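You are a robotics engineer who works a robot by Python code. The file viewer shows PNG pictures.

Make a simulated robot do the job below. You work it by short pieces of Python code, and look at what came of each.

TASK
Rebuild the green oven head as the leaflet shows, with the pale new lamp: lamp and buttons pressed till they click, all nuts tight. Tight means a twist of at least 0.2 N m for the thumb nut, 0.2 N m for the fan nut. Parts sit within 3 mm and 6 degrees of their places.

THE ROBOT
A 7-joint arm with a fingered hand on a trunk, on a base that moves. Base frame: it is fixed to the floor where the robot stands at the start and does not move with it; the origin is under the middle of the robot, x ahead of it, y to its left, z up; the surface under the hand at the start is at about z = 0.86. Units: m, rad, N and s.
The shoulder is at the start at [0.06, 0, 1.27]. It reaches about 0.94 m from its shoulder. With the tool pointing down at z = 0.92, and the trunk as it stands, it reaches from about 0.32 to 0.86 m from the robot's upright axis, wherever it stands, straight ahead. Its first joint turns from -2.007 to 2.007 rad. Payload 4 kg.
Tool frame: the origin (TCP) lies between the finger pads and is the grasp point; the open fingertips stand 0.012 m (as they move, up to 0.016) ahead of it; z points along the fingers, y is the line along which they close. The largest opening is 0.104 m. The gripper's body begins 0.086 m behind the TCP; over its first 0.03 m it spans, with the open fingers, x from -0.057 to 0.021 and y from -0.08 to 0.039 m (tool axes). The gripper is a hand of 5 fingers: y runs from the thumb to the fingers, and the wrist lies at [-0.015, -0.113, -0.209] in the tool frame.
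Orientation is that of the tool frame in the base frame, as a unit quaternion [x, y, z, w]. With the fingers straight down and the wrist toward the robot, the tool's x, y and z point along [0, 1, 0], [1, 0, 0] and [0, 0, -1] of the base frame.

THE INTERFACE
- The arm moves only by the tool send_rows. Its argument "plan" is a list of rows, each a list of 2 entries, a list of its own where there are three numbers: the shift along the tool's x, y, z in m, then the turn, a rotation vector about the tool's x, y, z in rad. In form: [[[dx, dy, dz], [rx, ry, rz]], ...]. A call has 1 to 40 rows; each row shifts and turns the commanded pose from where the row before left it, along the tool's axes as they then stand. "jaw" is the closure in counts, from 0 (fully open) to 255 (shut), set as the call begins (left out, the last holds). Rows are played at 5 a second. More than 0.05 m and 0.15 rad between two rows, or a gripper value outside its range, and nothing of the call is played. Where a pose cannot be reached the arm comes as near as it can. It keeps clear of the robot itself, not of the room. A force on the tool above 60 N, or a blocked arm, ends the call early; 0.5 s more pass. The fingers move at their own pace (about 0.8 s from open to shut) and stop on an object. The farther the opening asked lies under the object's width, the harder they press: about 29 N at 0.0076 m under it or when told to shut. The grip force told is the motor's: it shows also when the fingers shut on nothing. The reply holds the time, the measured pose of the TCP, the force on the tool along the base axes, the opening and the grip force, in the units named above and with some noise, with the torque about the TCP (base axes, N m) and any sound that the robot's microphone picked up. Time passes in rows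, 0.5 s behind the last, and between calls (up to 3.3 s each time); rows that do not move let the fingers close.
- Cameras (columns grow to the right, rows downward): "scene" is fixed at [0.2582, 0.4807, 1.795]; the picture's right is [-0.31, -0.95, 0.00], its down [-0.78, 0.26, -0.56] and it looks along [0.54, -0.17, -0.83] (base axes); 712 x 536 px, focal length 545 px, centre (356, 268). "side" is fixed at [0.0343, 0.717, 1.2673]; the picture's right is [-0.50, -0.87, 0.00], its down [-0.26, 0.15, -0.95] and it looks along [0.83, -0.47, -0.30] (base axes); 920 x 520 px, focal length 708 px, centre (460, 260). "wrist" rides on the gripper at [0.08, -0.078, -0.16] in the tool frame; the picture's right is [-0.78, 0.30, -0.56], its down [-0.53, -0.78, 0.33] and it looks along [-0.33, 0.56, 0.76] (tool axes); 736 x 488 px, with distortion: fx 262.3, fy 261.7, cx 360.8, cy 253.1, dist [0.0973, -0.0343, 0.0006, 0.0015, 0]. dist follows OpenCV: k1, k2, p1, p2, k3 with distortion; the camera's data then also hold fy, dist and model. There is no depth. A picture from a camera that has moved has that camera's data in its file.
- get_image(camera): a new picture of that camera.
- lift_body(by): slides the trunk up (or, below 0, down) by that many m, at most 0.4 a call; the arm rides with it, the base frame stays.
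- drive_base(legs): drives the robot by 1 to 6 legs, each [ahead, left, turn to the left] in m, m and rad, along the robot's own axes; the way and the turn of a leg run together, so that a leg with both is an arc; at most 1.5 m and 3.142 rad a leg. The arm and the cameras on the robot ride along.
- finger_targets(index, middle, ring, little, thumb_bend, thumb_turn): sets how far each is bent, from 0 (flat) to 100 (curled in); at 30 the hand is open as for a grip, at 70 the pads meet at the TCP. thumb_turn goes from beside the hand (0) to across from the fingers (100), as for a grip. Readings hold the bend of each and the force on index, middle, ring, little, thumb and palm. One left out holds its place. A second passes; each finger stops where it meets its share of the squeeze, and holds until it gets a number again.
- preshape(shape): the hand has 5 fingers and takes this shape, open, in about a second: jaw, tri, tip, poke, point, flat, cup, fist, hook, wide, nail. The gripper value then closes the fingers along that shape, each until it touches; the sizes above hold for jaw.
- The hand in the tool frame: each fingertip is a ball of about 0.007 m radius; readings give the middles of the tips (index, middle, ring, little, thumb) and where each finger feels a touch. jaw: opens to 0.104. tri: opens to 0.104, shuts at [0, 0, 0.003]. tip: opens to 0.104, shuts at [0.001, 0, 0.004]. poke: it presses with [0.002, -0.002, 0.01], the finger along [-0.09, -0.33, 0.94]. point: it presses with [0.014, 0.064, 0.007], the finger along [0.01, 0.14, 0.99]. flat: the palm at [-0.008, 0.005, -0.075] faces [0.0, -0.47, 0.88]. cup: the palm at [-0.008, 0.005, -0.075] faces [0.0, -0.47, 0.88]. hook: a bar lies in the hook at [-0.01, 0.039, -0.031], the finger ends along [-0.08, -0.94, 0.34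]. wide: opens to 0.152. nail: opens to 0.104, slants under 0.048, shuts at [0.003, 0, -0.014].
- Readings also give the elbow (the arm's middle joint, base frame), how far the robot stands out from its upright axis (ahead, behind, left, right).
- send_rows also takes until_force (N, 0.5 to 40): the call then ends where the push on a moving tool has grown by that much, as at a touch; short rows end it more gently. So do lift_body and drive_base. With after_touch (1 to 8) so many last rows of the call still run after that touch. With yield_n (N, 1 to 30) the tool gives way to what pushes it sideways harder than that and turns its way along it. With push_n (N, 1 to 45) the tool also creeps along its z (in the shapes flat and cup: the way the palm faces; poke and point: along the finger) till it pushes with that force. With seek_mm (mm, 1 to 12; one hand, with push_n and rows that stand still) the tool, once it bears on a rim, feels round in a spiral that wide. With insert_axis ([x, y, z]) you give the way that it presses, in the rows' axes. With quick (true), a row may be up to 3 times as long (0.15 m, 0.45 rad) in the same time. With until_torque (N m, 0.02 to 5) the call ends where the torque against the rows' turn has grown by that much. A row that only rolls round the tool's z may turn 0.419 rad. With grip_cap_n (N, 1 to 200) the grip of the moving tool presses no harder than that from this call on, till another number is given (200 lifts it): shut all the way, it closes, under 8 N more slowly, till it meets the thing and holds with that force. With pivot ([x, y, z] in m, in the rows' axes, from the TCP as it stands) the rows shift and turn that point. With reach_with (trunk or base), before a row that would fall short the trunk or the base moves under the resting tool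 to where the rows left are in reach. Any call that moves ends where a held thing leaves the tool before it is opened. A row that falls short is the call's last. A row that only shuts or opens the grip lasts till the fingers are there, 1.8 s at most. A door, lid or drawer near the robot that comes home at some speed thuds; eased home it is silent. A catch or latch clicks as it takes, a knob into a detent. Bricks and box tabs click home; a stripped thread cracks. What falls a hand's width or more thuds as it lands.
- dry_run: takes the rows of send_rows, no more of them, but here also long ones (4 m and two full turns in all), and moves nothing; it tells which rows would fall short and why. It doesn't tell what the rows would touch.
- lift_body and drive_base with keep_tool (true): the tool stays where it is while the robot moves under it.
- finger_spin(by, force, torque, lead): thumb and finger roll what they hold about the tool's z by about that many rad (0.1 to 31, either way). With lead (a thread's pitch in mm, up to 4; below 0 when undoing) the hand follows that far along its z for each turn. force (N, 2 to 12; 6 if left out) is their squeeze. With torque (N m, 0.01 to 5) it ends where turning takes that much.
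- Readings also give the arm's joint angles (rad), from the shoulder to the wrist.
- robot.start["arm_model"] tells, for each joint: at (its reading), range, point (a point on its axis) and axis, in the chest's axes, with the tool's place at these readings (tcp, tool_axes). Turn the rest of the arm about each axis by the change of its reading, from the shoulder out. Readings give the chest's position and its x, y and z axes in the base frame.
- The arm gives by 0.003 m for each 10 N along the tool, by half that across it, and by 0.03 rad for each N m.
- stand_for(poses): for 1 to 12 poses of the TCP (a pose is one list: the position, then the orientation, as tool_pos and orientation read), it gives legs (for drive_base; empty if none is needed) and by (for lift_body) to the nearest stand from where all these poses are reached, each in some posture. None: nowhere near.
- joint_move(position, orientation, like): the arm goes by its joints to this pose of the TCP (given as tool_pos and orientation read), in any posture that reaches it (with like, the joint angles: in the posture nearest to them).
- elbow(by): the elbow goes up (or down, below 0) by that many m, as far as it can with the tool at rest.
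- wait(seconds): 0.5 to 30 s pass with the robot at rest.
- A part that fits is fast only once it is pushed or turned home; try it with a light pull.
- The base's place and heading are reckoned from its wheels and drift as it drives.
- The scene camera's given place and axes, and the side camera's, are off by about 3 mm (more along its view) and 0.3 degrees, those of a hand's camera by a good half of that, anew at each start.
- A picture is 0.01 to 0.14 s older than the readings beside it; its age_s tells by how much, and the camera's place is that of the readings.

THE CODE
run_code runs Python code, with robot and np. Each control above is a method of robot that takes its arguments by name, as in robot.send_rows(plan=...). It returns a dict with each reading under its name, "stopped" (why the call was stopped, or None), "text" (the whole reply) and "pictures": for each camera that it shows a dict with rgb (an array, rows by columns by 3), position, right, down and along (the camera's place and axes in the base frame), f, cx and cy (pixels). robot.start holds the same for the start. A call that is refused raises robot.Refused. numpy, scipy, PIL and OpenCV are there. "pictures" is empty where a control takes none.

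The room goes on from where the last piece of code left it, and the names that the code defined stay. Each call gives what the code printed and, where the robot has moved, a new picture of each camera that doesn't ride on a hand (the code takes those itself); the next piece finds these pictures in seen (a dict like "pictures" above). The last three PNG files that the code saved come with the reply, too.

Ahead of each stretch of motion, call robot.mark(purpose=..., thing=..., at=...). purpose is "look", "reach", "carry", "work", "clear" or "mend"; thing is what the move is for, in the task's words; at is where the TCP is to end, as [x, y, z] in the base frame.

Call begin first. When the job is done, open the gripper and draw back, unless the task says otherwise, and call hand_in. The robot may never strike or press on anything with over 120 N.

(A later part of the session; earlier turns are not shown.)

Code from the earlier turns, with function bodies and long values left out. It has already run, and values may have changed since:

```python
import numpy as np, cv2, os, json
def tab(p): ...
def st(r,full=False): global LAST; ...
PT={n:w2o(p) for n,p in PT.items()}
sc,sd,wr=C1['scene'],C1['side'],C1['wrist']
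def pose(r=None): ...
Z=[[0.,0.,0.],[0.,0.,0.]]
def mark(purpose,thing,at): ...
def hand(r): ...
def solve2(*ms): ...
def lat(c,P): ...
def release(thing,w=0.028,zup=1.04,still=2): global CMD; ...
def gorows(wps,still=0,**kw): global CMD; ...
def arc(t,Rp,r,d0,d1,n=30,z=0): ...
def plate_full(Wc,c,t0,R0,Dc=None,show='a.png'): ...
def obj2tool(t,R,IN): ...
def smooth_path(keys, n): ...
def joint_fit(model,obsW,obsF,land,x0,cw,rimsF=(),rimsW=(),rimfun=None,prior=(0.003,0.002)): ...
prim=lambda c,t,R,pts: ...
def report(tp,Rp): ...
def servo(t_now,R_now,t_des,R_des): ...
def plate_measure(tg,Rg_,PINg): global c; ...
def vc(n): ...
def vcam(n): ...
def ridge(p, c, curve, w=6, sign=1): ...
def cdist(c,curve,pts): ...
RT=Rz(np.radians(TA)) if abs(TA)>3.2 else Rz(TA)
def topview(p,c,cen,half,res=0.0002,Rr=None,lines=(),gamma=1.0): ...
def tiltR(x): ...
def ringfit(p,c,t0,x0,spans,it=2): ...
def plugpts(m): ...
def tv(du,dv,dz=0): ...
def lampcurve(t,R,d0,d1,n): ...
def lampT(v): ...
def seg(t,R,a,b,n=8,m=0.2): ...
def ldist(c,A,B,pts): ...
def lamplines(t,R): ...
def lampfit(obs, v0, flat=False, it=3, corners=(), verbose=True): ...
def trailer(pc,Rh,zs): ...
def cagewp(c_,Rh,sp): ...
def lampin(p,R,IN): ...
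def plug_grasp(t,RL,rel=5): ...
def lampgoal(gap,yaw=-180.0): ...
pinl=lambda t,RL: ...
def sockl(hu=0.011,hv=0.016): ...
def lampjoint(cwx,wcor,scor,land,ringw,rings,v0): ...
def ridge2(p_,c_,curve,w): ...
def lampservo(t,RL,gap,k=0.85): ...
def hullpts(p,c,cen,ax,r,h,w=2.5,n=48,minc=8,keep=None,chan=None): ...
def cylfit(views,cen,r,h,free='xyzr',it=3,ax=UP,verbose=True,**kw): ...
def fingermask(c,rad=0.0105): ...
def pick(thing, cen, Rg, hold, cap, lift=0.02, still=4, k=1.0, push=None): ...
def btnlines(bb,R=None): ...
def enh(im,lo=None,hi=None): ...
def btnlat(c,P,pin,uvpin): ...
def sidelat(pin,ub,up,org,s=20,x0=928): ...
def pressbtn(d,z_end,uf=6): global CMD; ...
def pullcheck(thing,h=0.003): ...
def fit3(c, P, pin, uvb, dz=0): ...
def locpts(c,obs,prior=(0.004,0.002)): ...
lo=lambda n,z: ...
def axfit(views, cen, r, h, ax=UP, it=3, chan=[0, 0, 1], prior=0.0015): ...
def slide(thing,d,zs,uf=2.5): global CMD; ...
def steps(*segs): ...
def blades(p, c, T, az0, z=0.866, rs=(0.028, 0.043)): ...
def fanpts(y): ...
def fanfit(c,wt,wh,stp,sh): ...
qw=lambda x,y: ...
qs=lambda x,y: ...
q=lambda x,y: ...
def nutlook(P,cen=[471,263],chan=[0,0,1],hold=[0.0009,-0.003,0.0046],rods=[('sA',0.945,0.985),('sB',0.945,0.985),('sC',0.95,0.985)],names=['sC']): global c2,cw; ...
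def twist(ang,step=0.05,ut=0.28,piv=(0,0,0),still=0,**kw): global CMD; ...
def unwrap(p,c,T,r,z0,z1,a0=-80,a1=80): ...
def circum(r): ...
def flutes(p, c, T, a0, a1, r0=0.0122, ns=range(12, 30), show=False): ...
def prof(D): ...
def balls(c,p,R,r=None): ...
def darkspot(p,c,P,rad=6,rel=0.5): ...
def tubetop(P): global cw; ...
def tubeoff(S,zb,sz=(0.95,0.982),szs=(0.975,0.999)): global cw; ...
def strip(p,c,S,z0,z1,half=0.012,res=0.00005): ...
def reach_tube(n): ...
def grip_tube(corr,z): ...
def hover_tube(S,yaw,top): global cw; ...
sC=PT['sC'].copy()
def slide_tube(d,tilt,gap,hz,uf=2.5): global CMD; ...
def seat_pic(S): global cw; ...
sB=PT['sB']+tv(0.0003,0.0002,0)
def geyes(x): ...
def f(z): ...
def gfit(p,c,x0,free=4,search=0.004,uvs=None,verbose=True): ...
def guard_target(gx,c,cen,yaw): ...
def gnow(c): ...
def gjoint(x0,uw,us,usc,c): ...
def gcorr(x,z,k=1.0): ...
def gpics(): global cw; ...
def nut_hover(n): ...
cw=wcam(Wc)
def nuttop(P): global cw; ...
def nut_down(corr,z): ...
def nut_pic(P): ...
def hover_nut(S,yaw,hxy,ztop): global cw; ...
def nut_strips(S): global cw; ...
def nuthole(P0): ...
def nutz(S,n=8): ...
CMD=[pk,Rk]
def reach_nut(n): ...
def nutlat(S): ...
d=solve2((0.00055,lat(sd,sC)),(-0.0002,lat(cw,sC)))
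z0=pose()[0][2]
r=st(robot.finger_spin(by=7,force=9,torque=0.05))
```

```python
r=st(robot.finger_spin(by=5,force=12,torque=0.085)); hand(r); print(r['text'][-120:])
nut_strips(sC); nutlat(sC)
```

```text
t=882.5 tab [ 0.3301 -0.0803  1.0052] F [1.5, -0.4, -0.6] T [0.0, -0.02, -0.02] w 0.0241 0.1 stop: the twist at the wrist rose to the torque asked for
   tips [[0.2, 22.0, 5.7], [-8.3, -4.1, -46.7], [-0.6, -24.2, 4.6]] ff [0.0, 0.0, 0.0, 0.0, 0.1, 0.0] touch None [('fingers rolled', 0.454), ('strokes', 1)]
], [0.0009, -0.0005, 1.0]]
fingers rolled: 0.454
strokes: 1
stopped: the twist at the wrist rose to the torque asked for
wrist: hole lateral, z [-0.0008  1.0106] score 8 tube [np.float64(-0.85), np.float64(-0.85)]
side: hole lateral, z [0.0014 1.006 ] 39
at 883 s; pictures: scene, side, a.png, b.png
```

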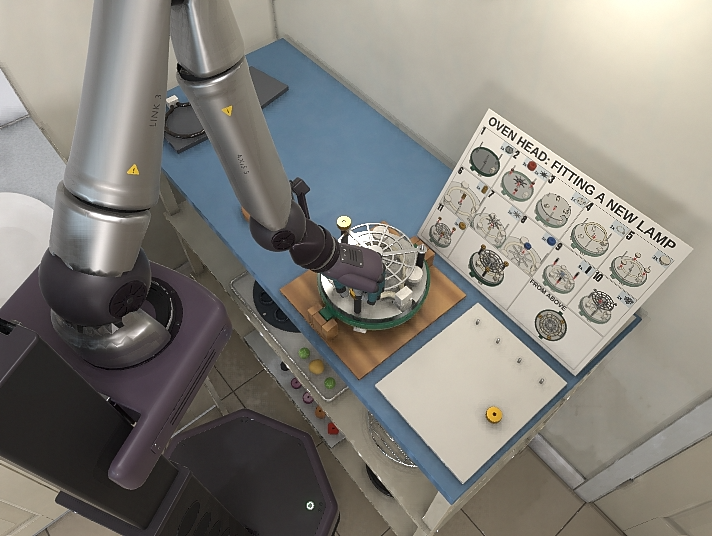

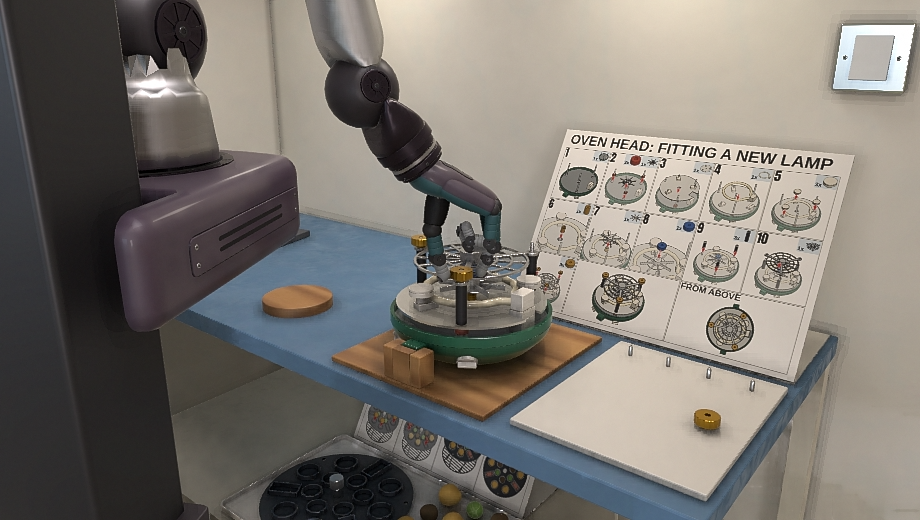

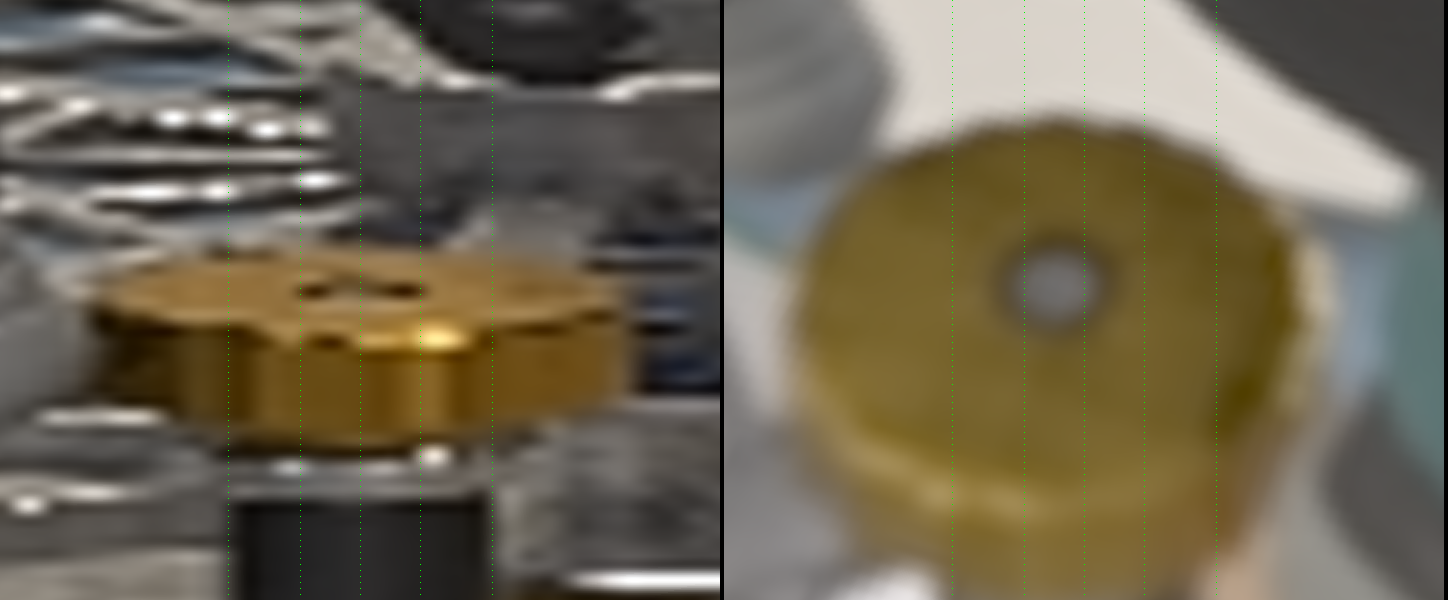

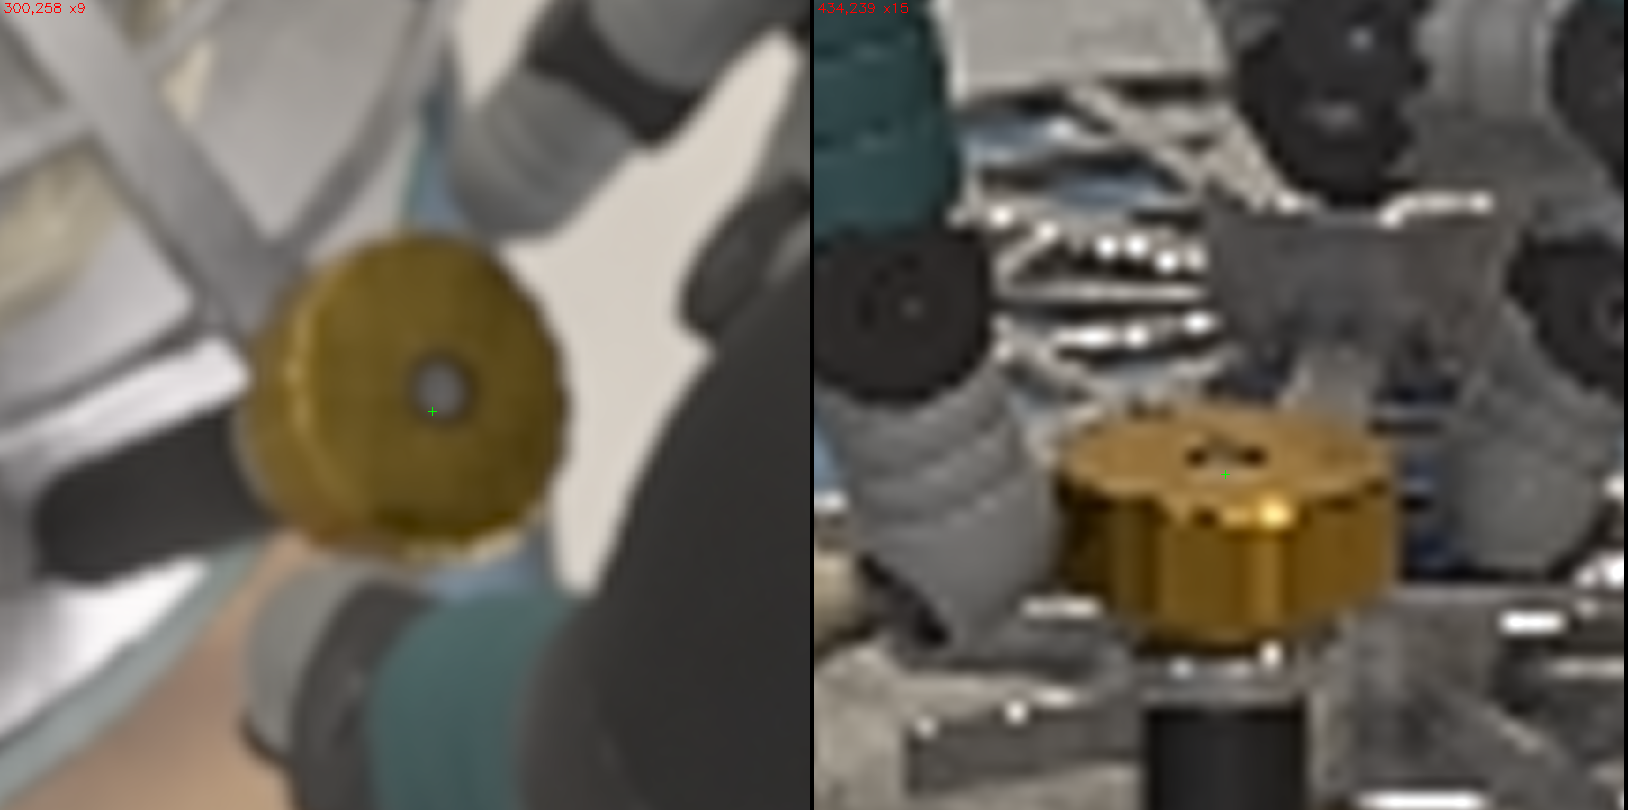

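```python
pk,Rk=pose(); CMD=[np.r_[CMD[0][:2],pk[2]-0.001],CMD[1]]; print(tab(CMD[0]))
release('thumb nut',w=0.037,zup=1.035,still=1)
print(np.round((pose()[0]-CMD[0])*1e3,1))
Tw=reach_nut('nut3')
```

```text
[ 0.3297 -0.0803  1.0042]
t=888.6 tab [ 0.329  -0.0797  1.0379] F [-0.6, 0.7, 0.8] T [-0.03, 0.01, 0.01] w 0.0322 0.1 stop: None
[]
[-0.8  0.3  2.9]
t=892.6 tab [ 0.0489 -0.1485  0.9027] F [-0.3, 0.1, 0.1] T [-0.04, 0.0, 0.0] w 0.0322 0.1 stop: None
   rows 13 err mm [0.  0.9 2.7] rot [ 0.002 -0.001 -0.001] q [0.782, 1.145, -0.449, 1.712, 0.541, -0.14, 0.314] []
   tips [[0.5, 25.6, 4.8], [-9.0, -3.2, -46.5], [-0.5, -26.9, 3.6]] ff [0.0, 0.0, 0.0, 0.0, 0.0, 0.1] touch None []
score 32 top by wrist [ 0.0489 -0.1482  0.8824] in tool (cam) mm [ 0.7  0.5 20.4]  fixed cams in tool (kin) [ 0.7  0.1 20.3]  vs CMD [-0.  -0.5 17.6]
at 893 s; pictures: scene, side, a.png
```

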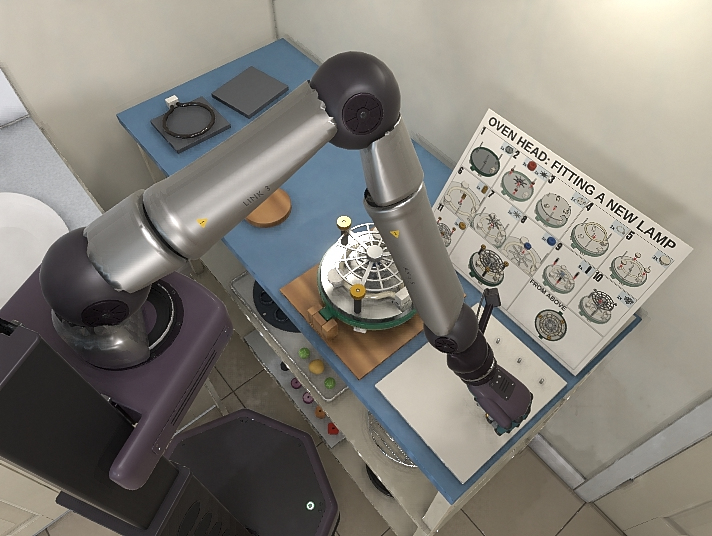

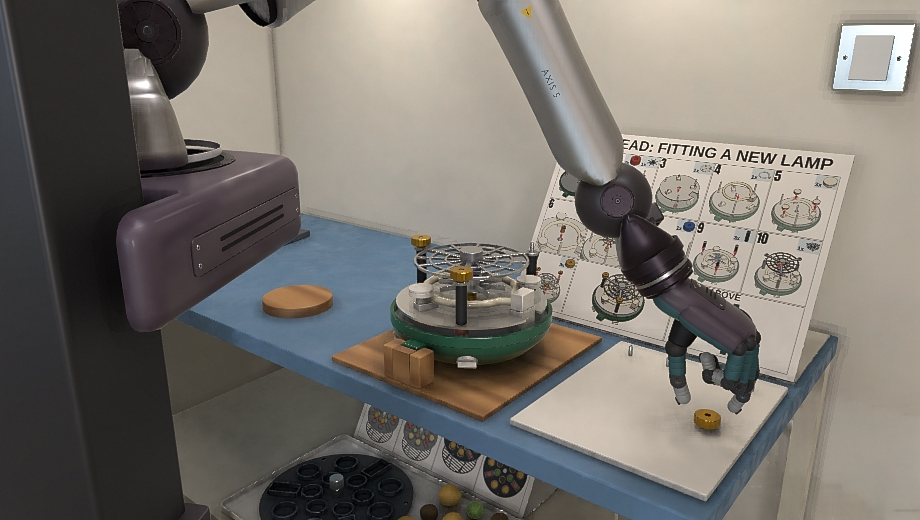

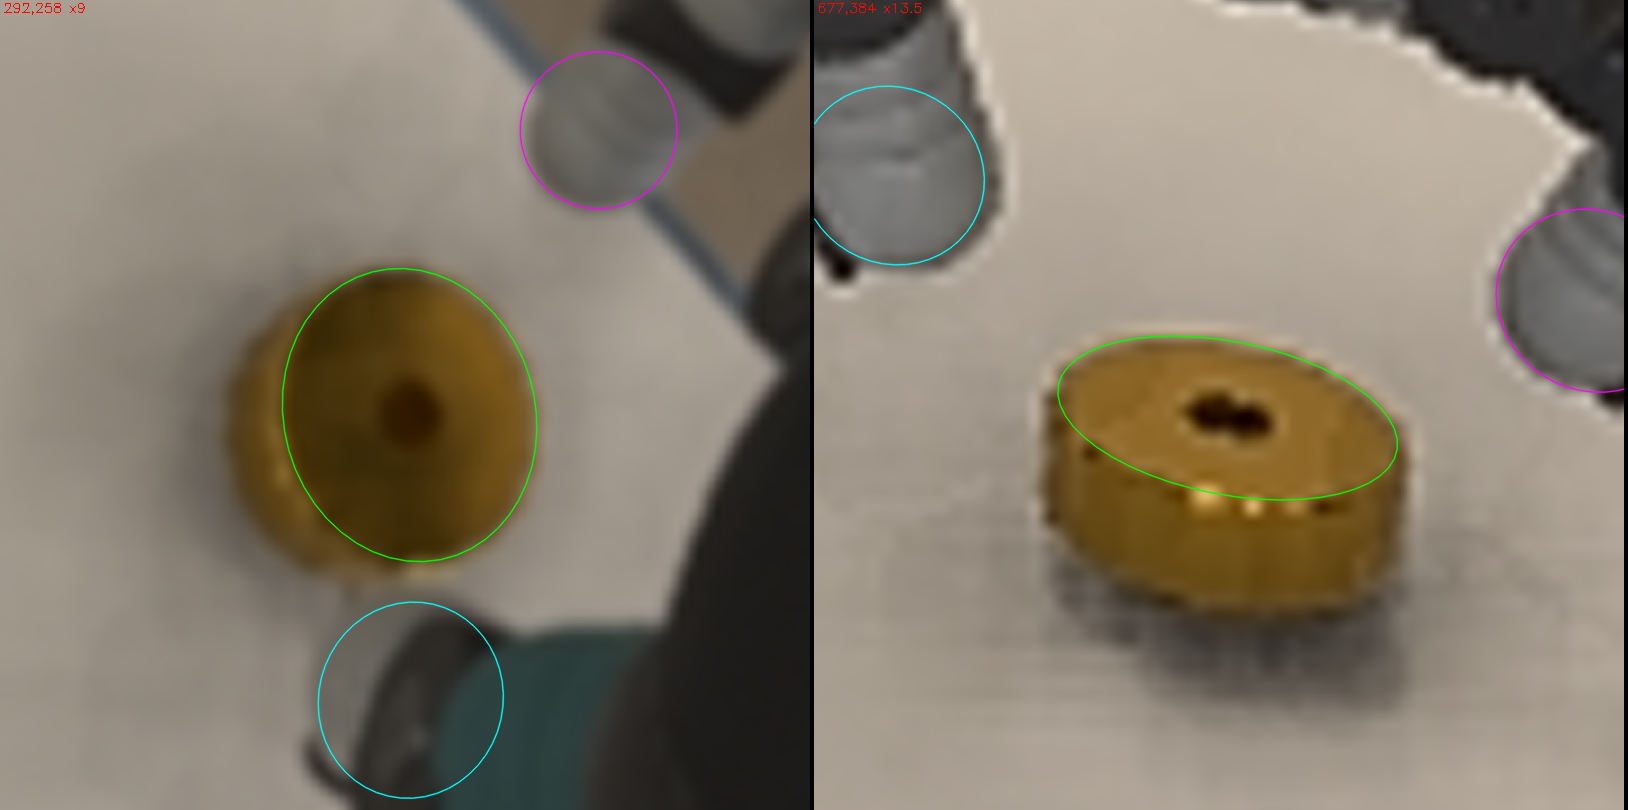

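```python
nut_down((0.0001,0.0004),0.8792)
r=st(robot.send_rows(plan=[Z]*4,jaw=255,grip_cap_n=7)); hand(r)
Tw=nut_pic(PT['nut3'])
```

```text
t=894.1 tab [ 0.0492 -0.1499  0.8812] F [0.6, 0.1, -0.1] T [0.01, 0.0, -0.01] w 0.0322 0.0 stop: None
   rows 6 err mm [1.1 0.  2. ] rot [ 0.002 -0.001 -0.001] q [0.796, 1.197, -0.428, 1.679, 0.545, -0.164, 0.323] []
t=895.8 tab [ 0.0494 -0.1499  0.8809] F [0.4, -0.2, -0.9] T [0.0, -0.02, 0.03] w 0.0205 3.2 stop: None
   tips [[-0.3, 17.9, 4.3], [-8.5, -2.8, -55.2], [0.5, -20.2, 3.5]] ff [3.3, 0.1, 0.0, 0.0, 3.5, 0.0] touch [[0.0009, 0.0129, 0.004], None, None, None, [0.001, -0.0139, 0.0029]] []
score 14 top by wrist [ 0.0495 -0.1499  0.8824] in tool (cam) mm [ 1.3 -0.7 -0.7]  fixed cams in tool (kin) [-0.8  0.1 -1.5]  vs CMD [-0.1 -0.9 -3.2]
at 896 s; pictures: scene, side, a.png
```

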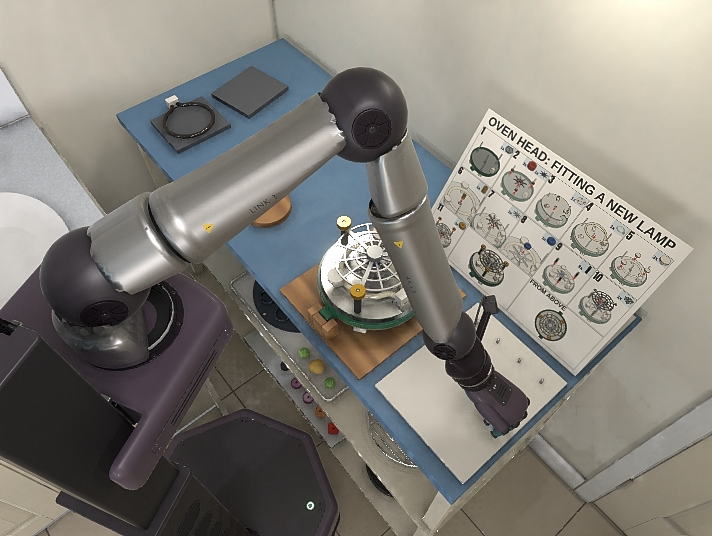

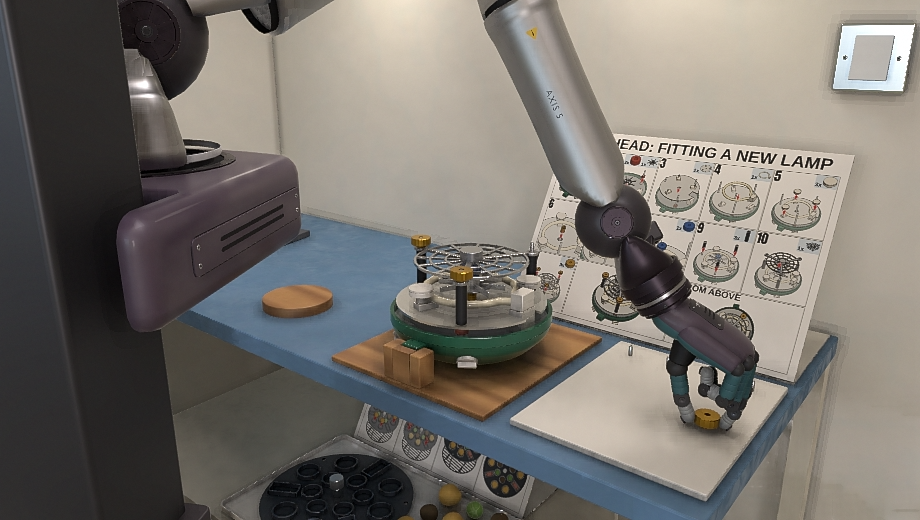

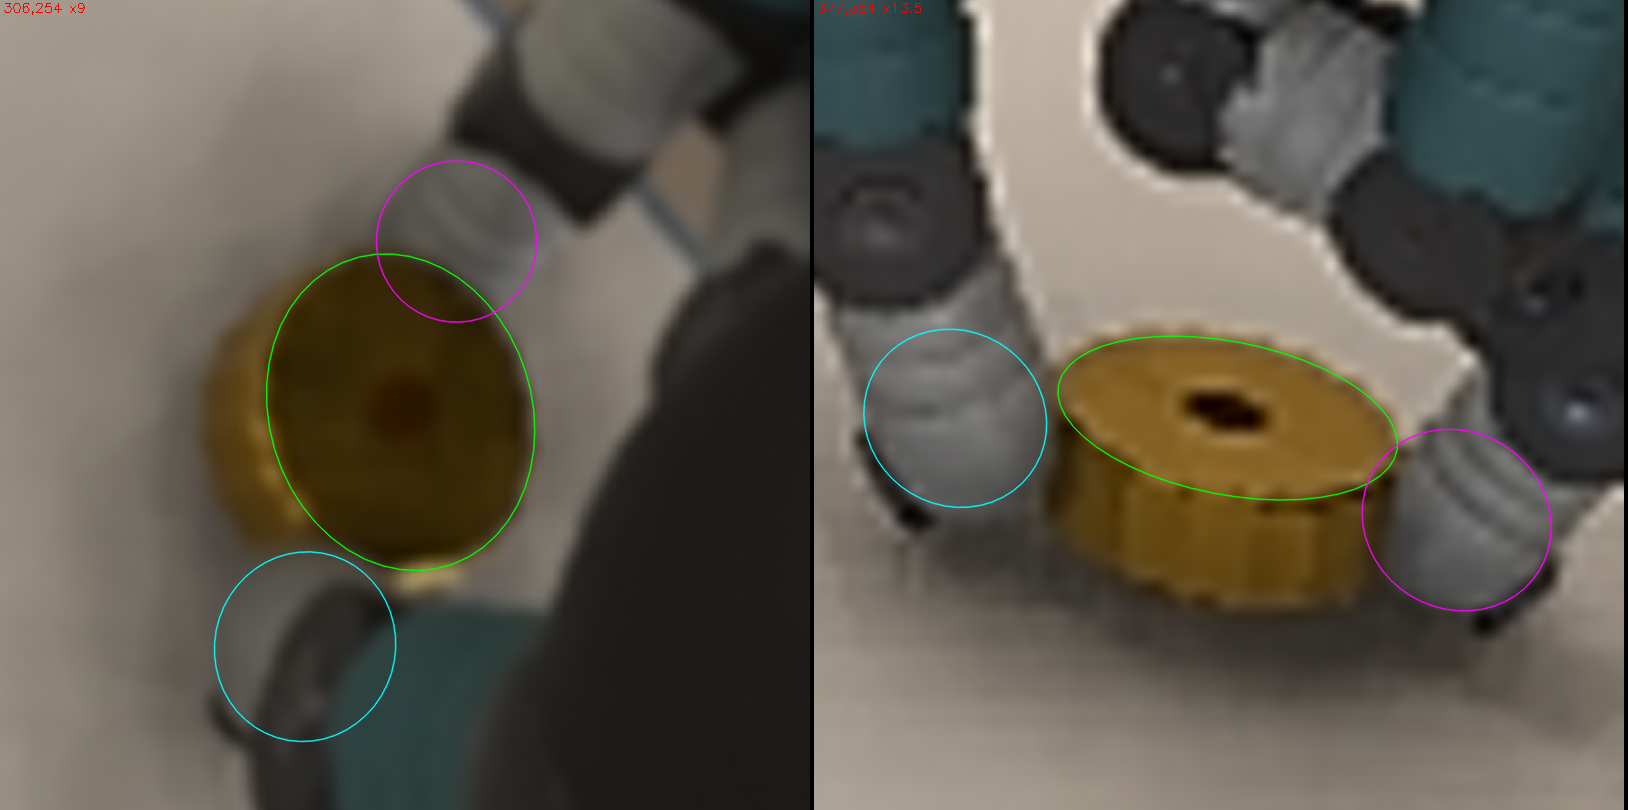

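```python
hover_nut(sB,-125,(0.0002,-0.001),-0.0045); nutlat(sB)
```

```text
t=900.5 tab [ 0.331  -0.2311  1.0229] F [0.5, -1.0, -0.2] T [0.03, -0.02, 0.0] w 0.0204 3.2 stop: None
   rows 20 err mm [0.5 1.3 1.9] rot [ 0.004  0.002 -0.001] q [0.134, 0.754, -0.52, 1.997, 0.531, -0.075, 0.133] []
   tips [[-0.3, 17.9, 4.3], [-8.5, -2.8, -55.2], [-0.3, -21.3, 3.1]] ff [2.9, 0.0, 0.0, 0.1, 3.2, 0.1] touch [[0.0015, 0.0121, 0.0038], None, None, None, [0.0009, -0.0157, 0.0026]] []
wrist: hole lateral, z [-0.0008  1.0213] score 32 tube [np.float64(-0.45), np.float64(-1.4)]
side: hole lateral, z [-0.0012  1.0233] 67
at 901 s; pictures: scene, side, a.png, b.png
```

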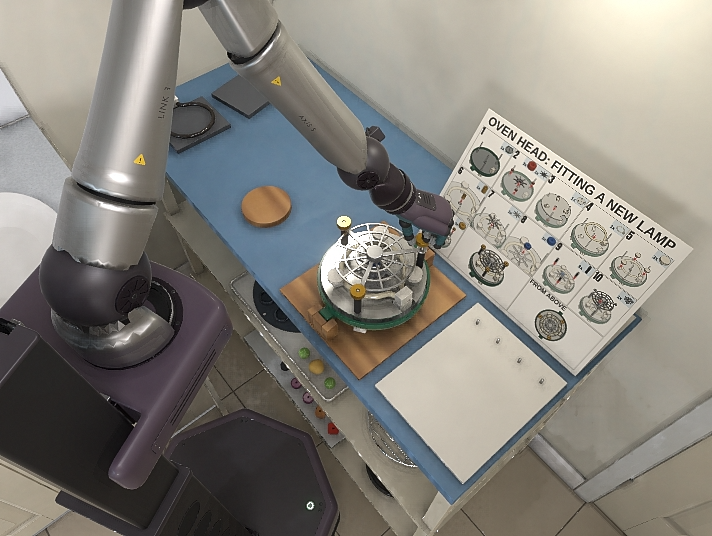

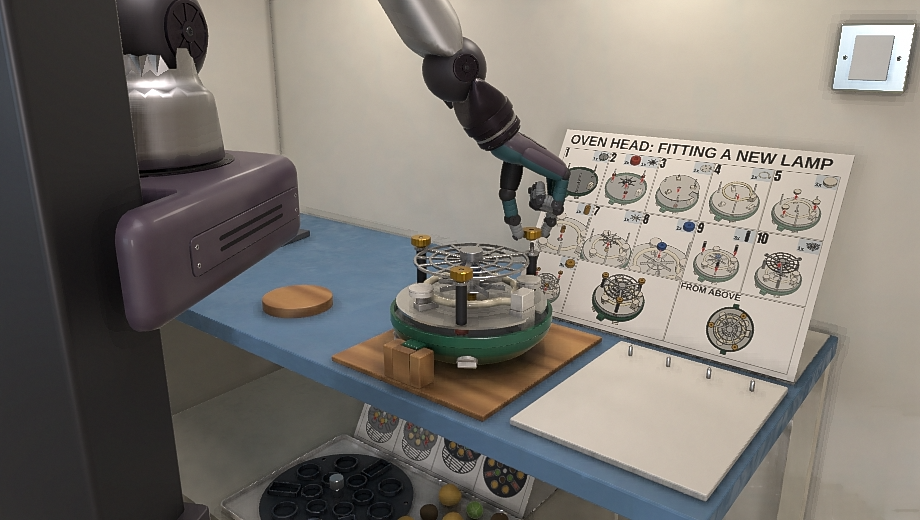

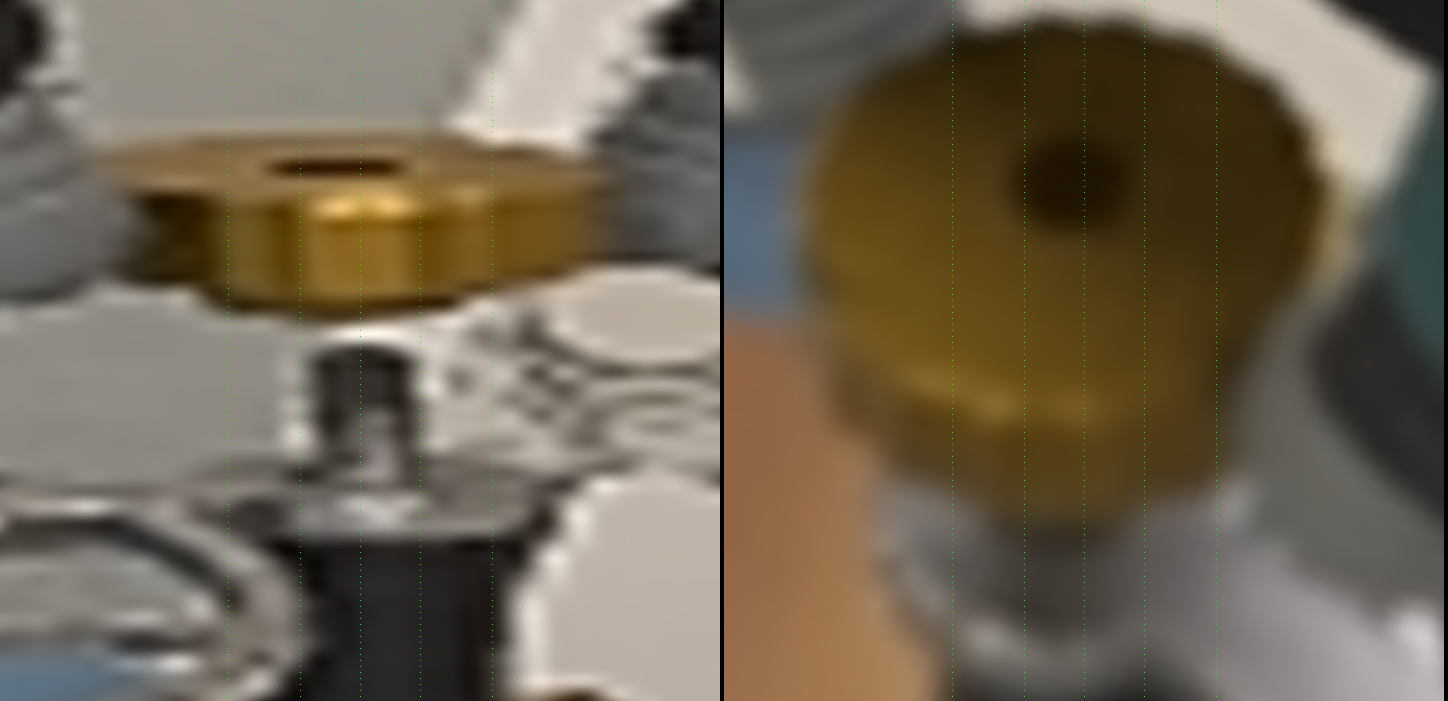

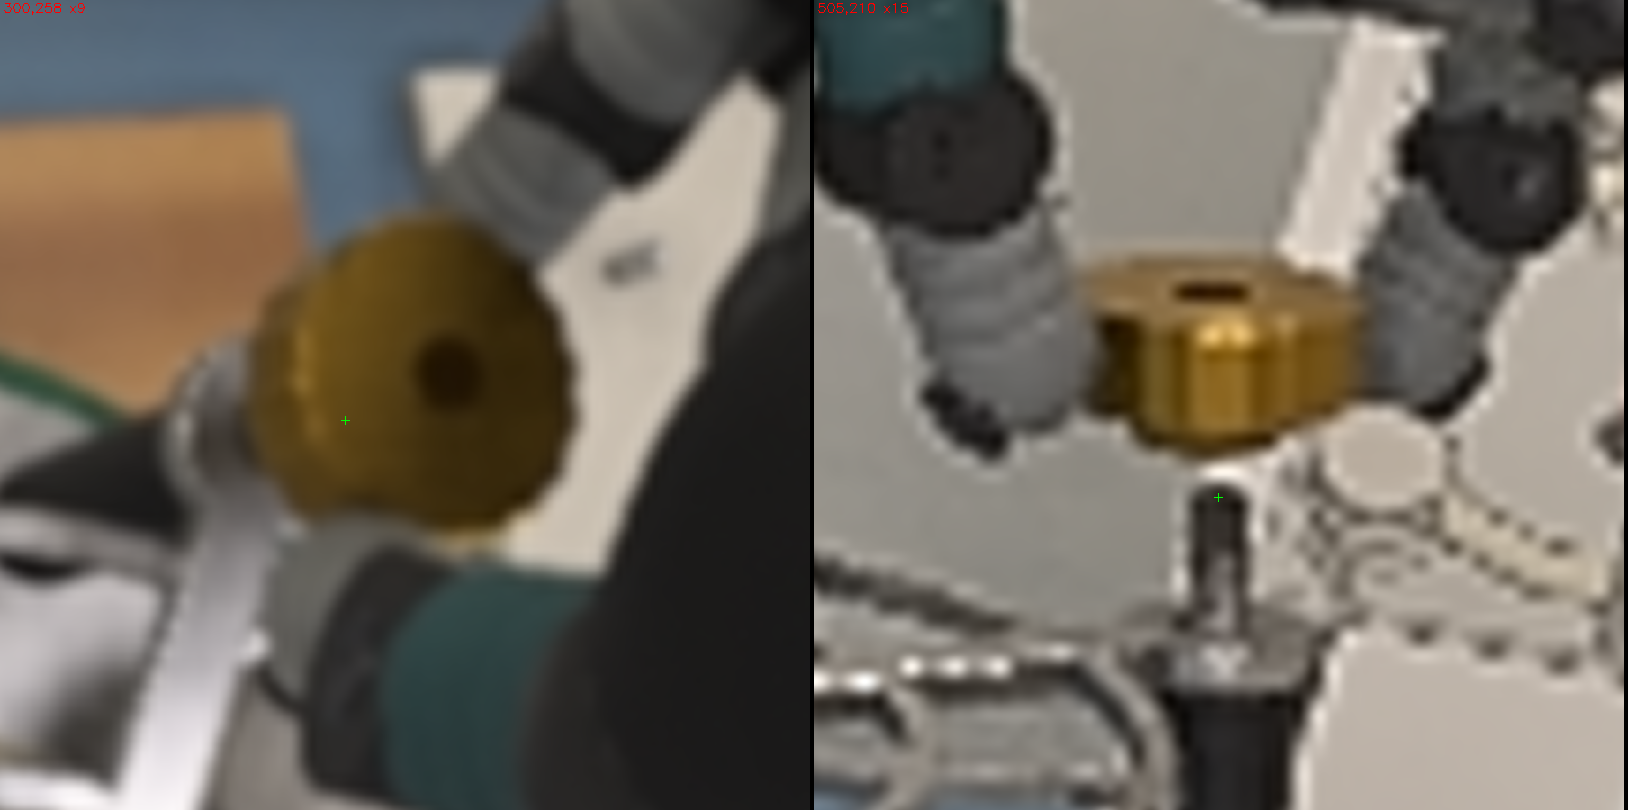

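```python
d=solve2((-0.0015,lat(sd,sB)),(0.0002,lat(cw,sB))); print(d@RT)
p1=CMD[0]-0.8*d-[0,0,0.003]
r=gorows([(p1+[0,0,0.0015],None),(p1,None)],still=1,jaw=255,grip_cap_n=8); hand(r); nut_strips(sB); nutlat(sB)
```

```text
[0.0015 0.0005 0.    ]
t=901.3 tab [ 0.3277 -0.2333  1.0198] F [0.6, 1.2, -1.4] T [0.02, -0.01, 0.01] w 0.019 3.9 stop: None
   err mm [-0.8 -1.2  1.8] rot [ 0.004  0.002 -0.001] q [0.154, 0.759, -0.506, 1.991, 0.525, -0.082, 0.131] []
   tips [[0.8, 16.5, 4.3], [-7.3, -3.7, -54.0], [0.7, -20.2, 2.3]] ff [3.3, 0.1, 0.0, 0.0, 3.5, 0.1] touch [[0.0019, 0.0116, 0.0055], None, None, None, [0.002, -0.0151, 0.0032]] []
wrist: hole lateral, z [-0.0014  1.0223] score 32 tube [np.float64(0.25), np.float64(-0.85)]
side: hole lateral, z [0.0021 1.0206] 66
at 901 s; pictures: scene, side, a.png, b.png
```

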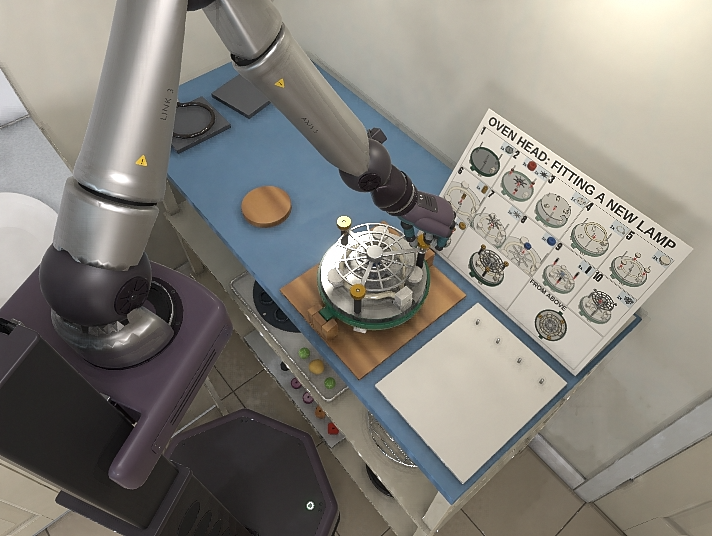

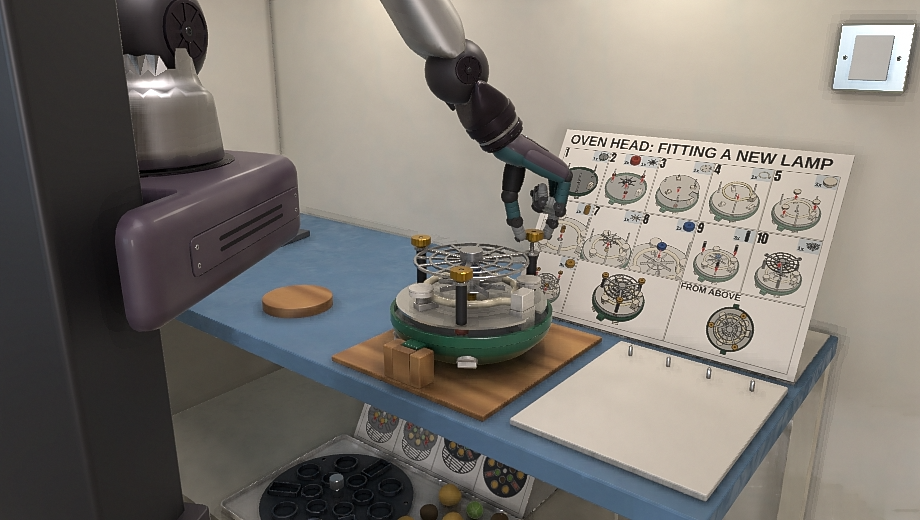

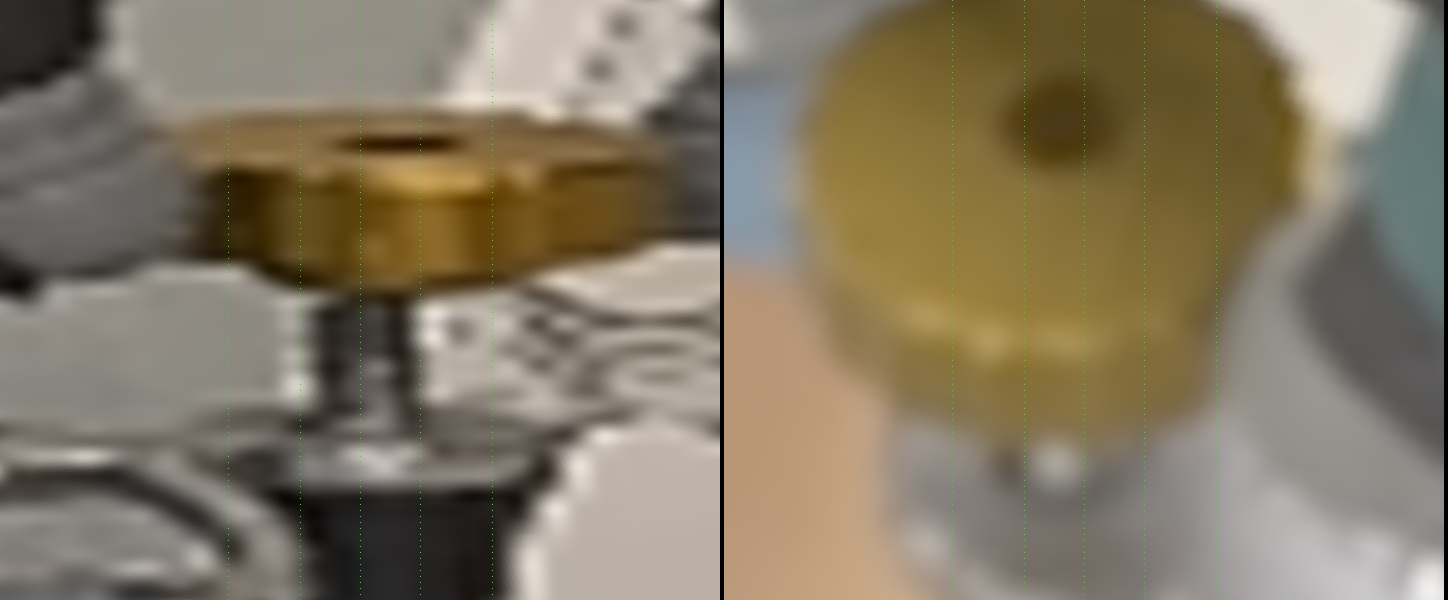

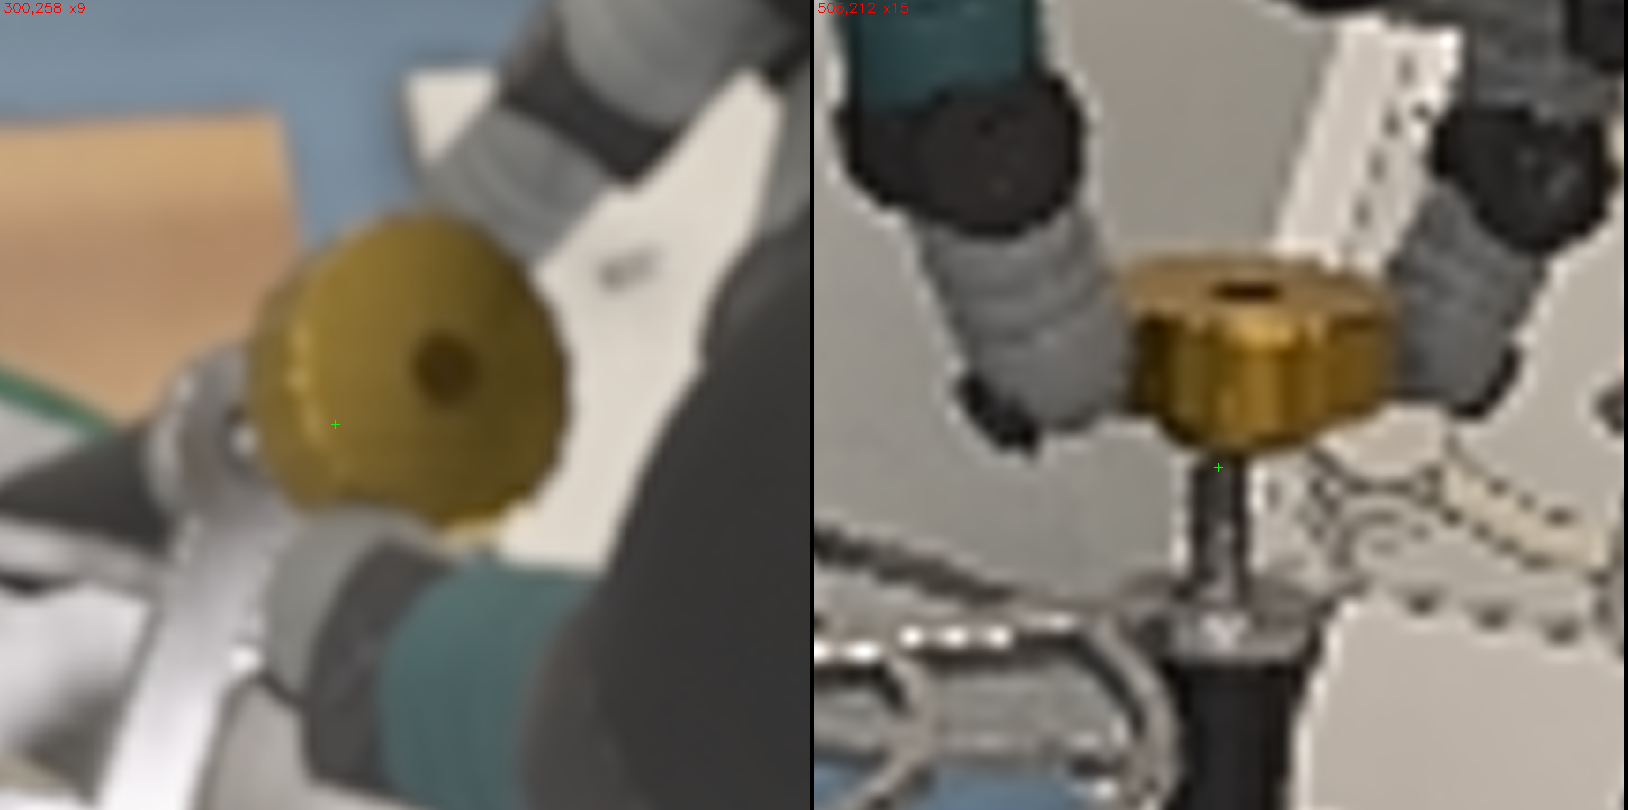

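```python
d=solve2((0.0015,lat(sd,sB)),(-0.0011,lat(cw,sB))); print(d@RT)
p1=CMD[0]-0.65*d-[0,0,0.0006]
r=gorows([(p1,None)],still=1); hand(r); nut_strips(sB); nutlat(sB)
```

```text
[-0.001  -0.0013  0.    ]
t=901.9 tab [ 0.3301 -0.2312  1.0196] F [-0.1, 0.4, -0.6] T [0.0, 0.0, -0.02] w 0.019 2.7 stop: None
   err mm [0.4 0.6 2.2] rot [ 0.004  0.002 -0.001] q [0.148, 0.761, -0.506, 1.995, 0.527, -0.084, 0.133] []
   tips [[0.8, 16.5, 4.3], [-7.3, -3.7, -54.0], [0.7, -20.2, 2.3]] ff [3.3, 0.0, 0.0, 0.1, 3.5, 0.0] touch [[0.0019, 0.0122, 0.0053], None, None, None, [0.002, -0.0147, 0.003]] []
wrist: hole lateral, z [-0.001   1.0176] score 28 tube [np.float64(-0.05), np.float64(-1.4)]
side: hole lateral, z [-0.0003  1.0204] 58
at 902 s; pictures: scene, side, a.png, b.png
```

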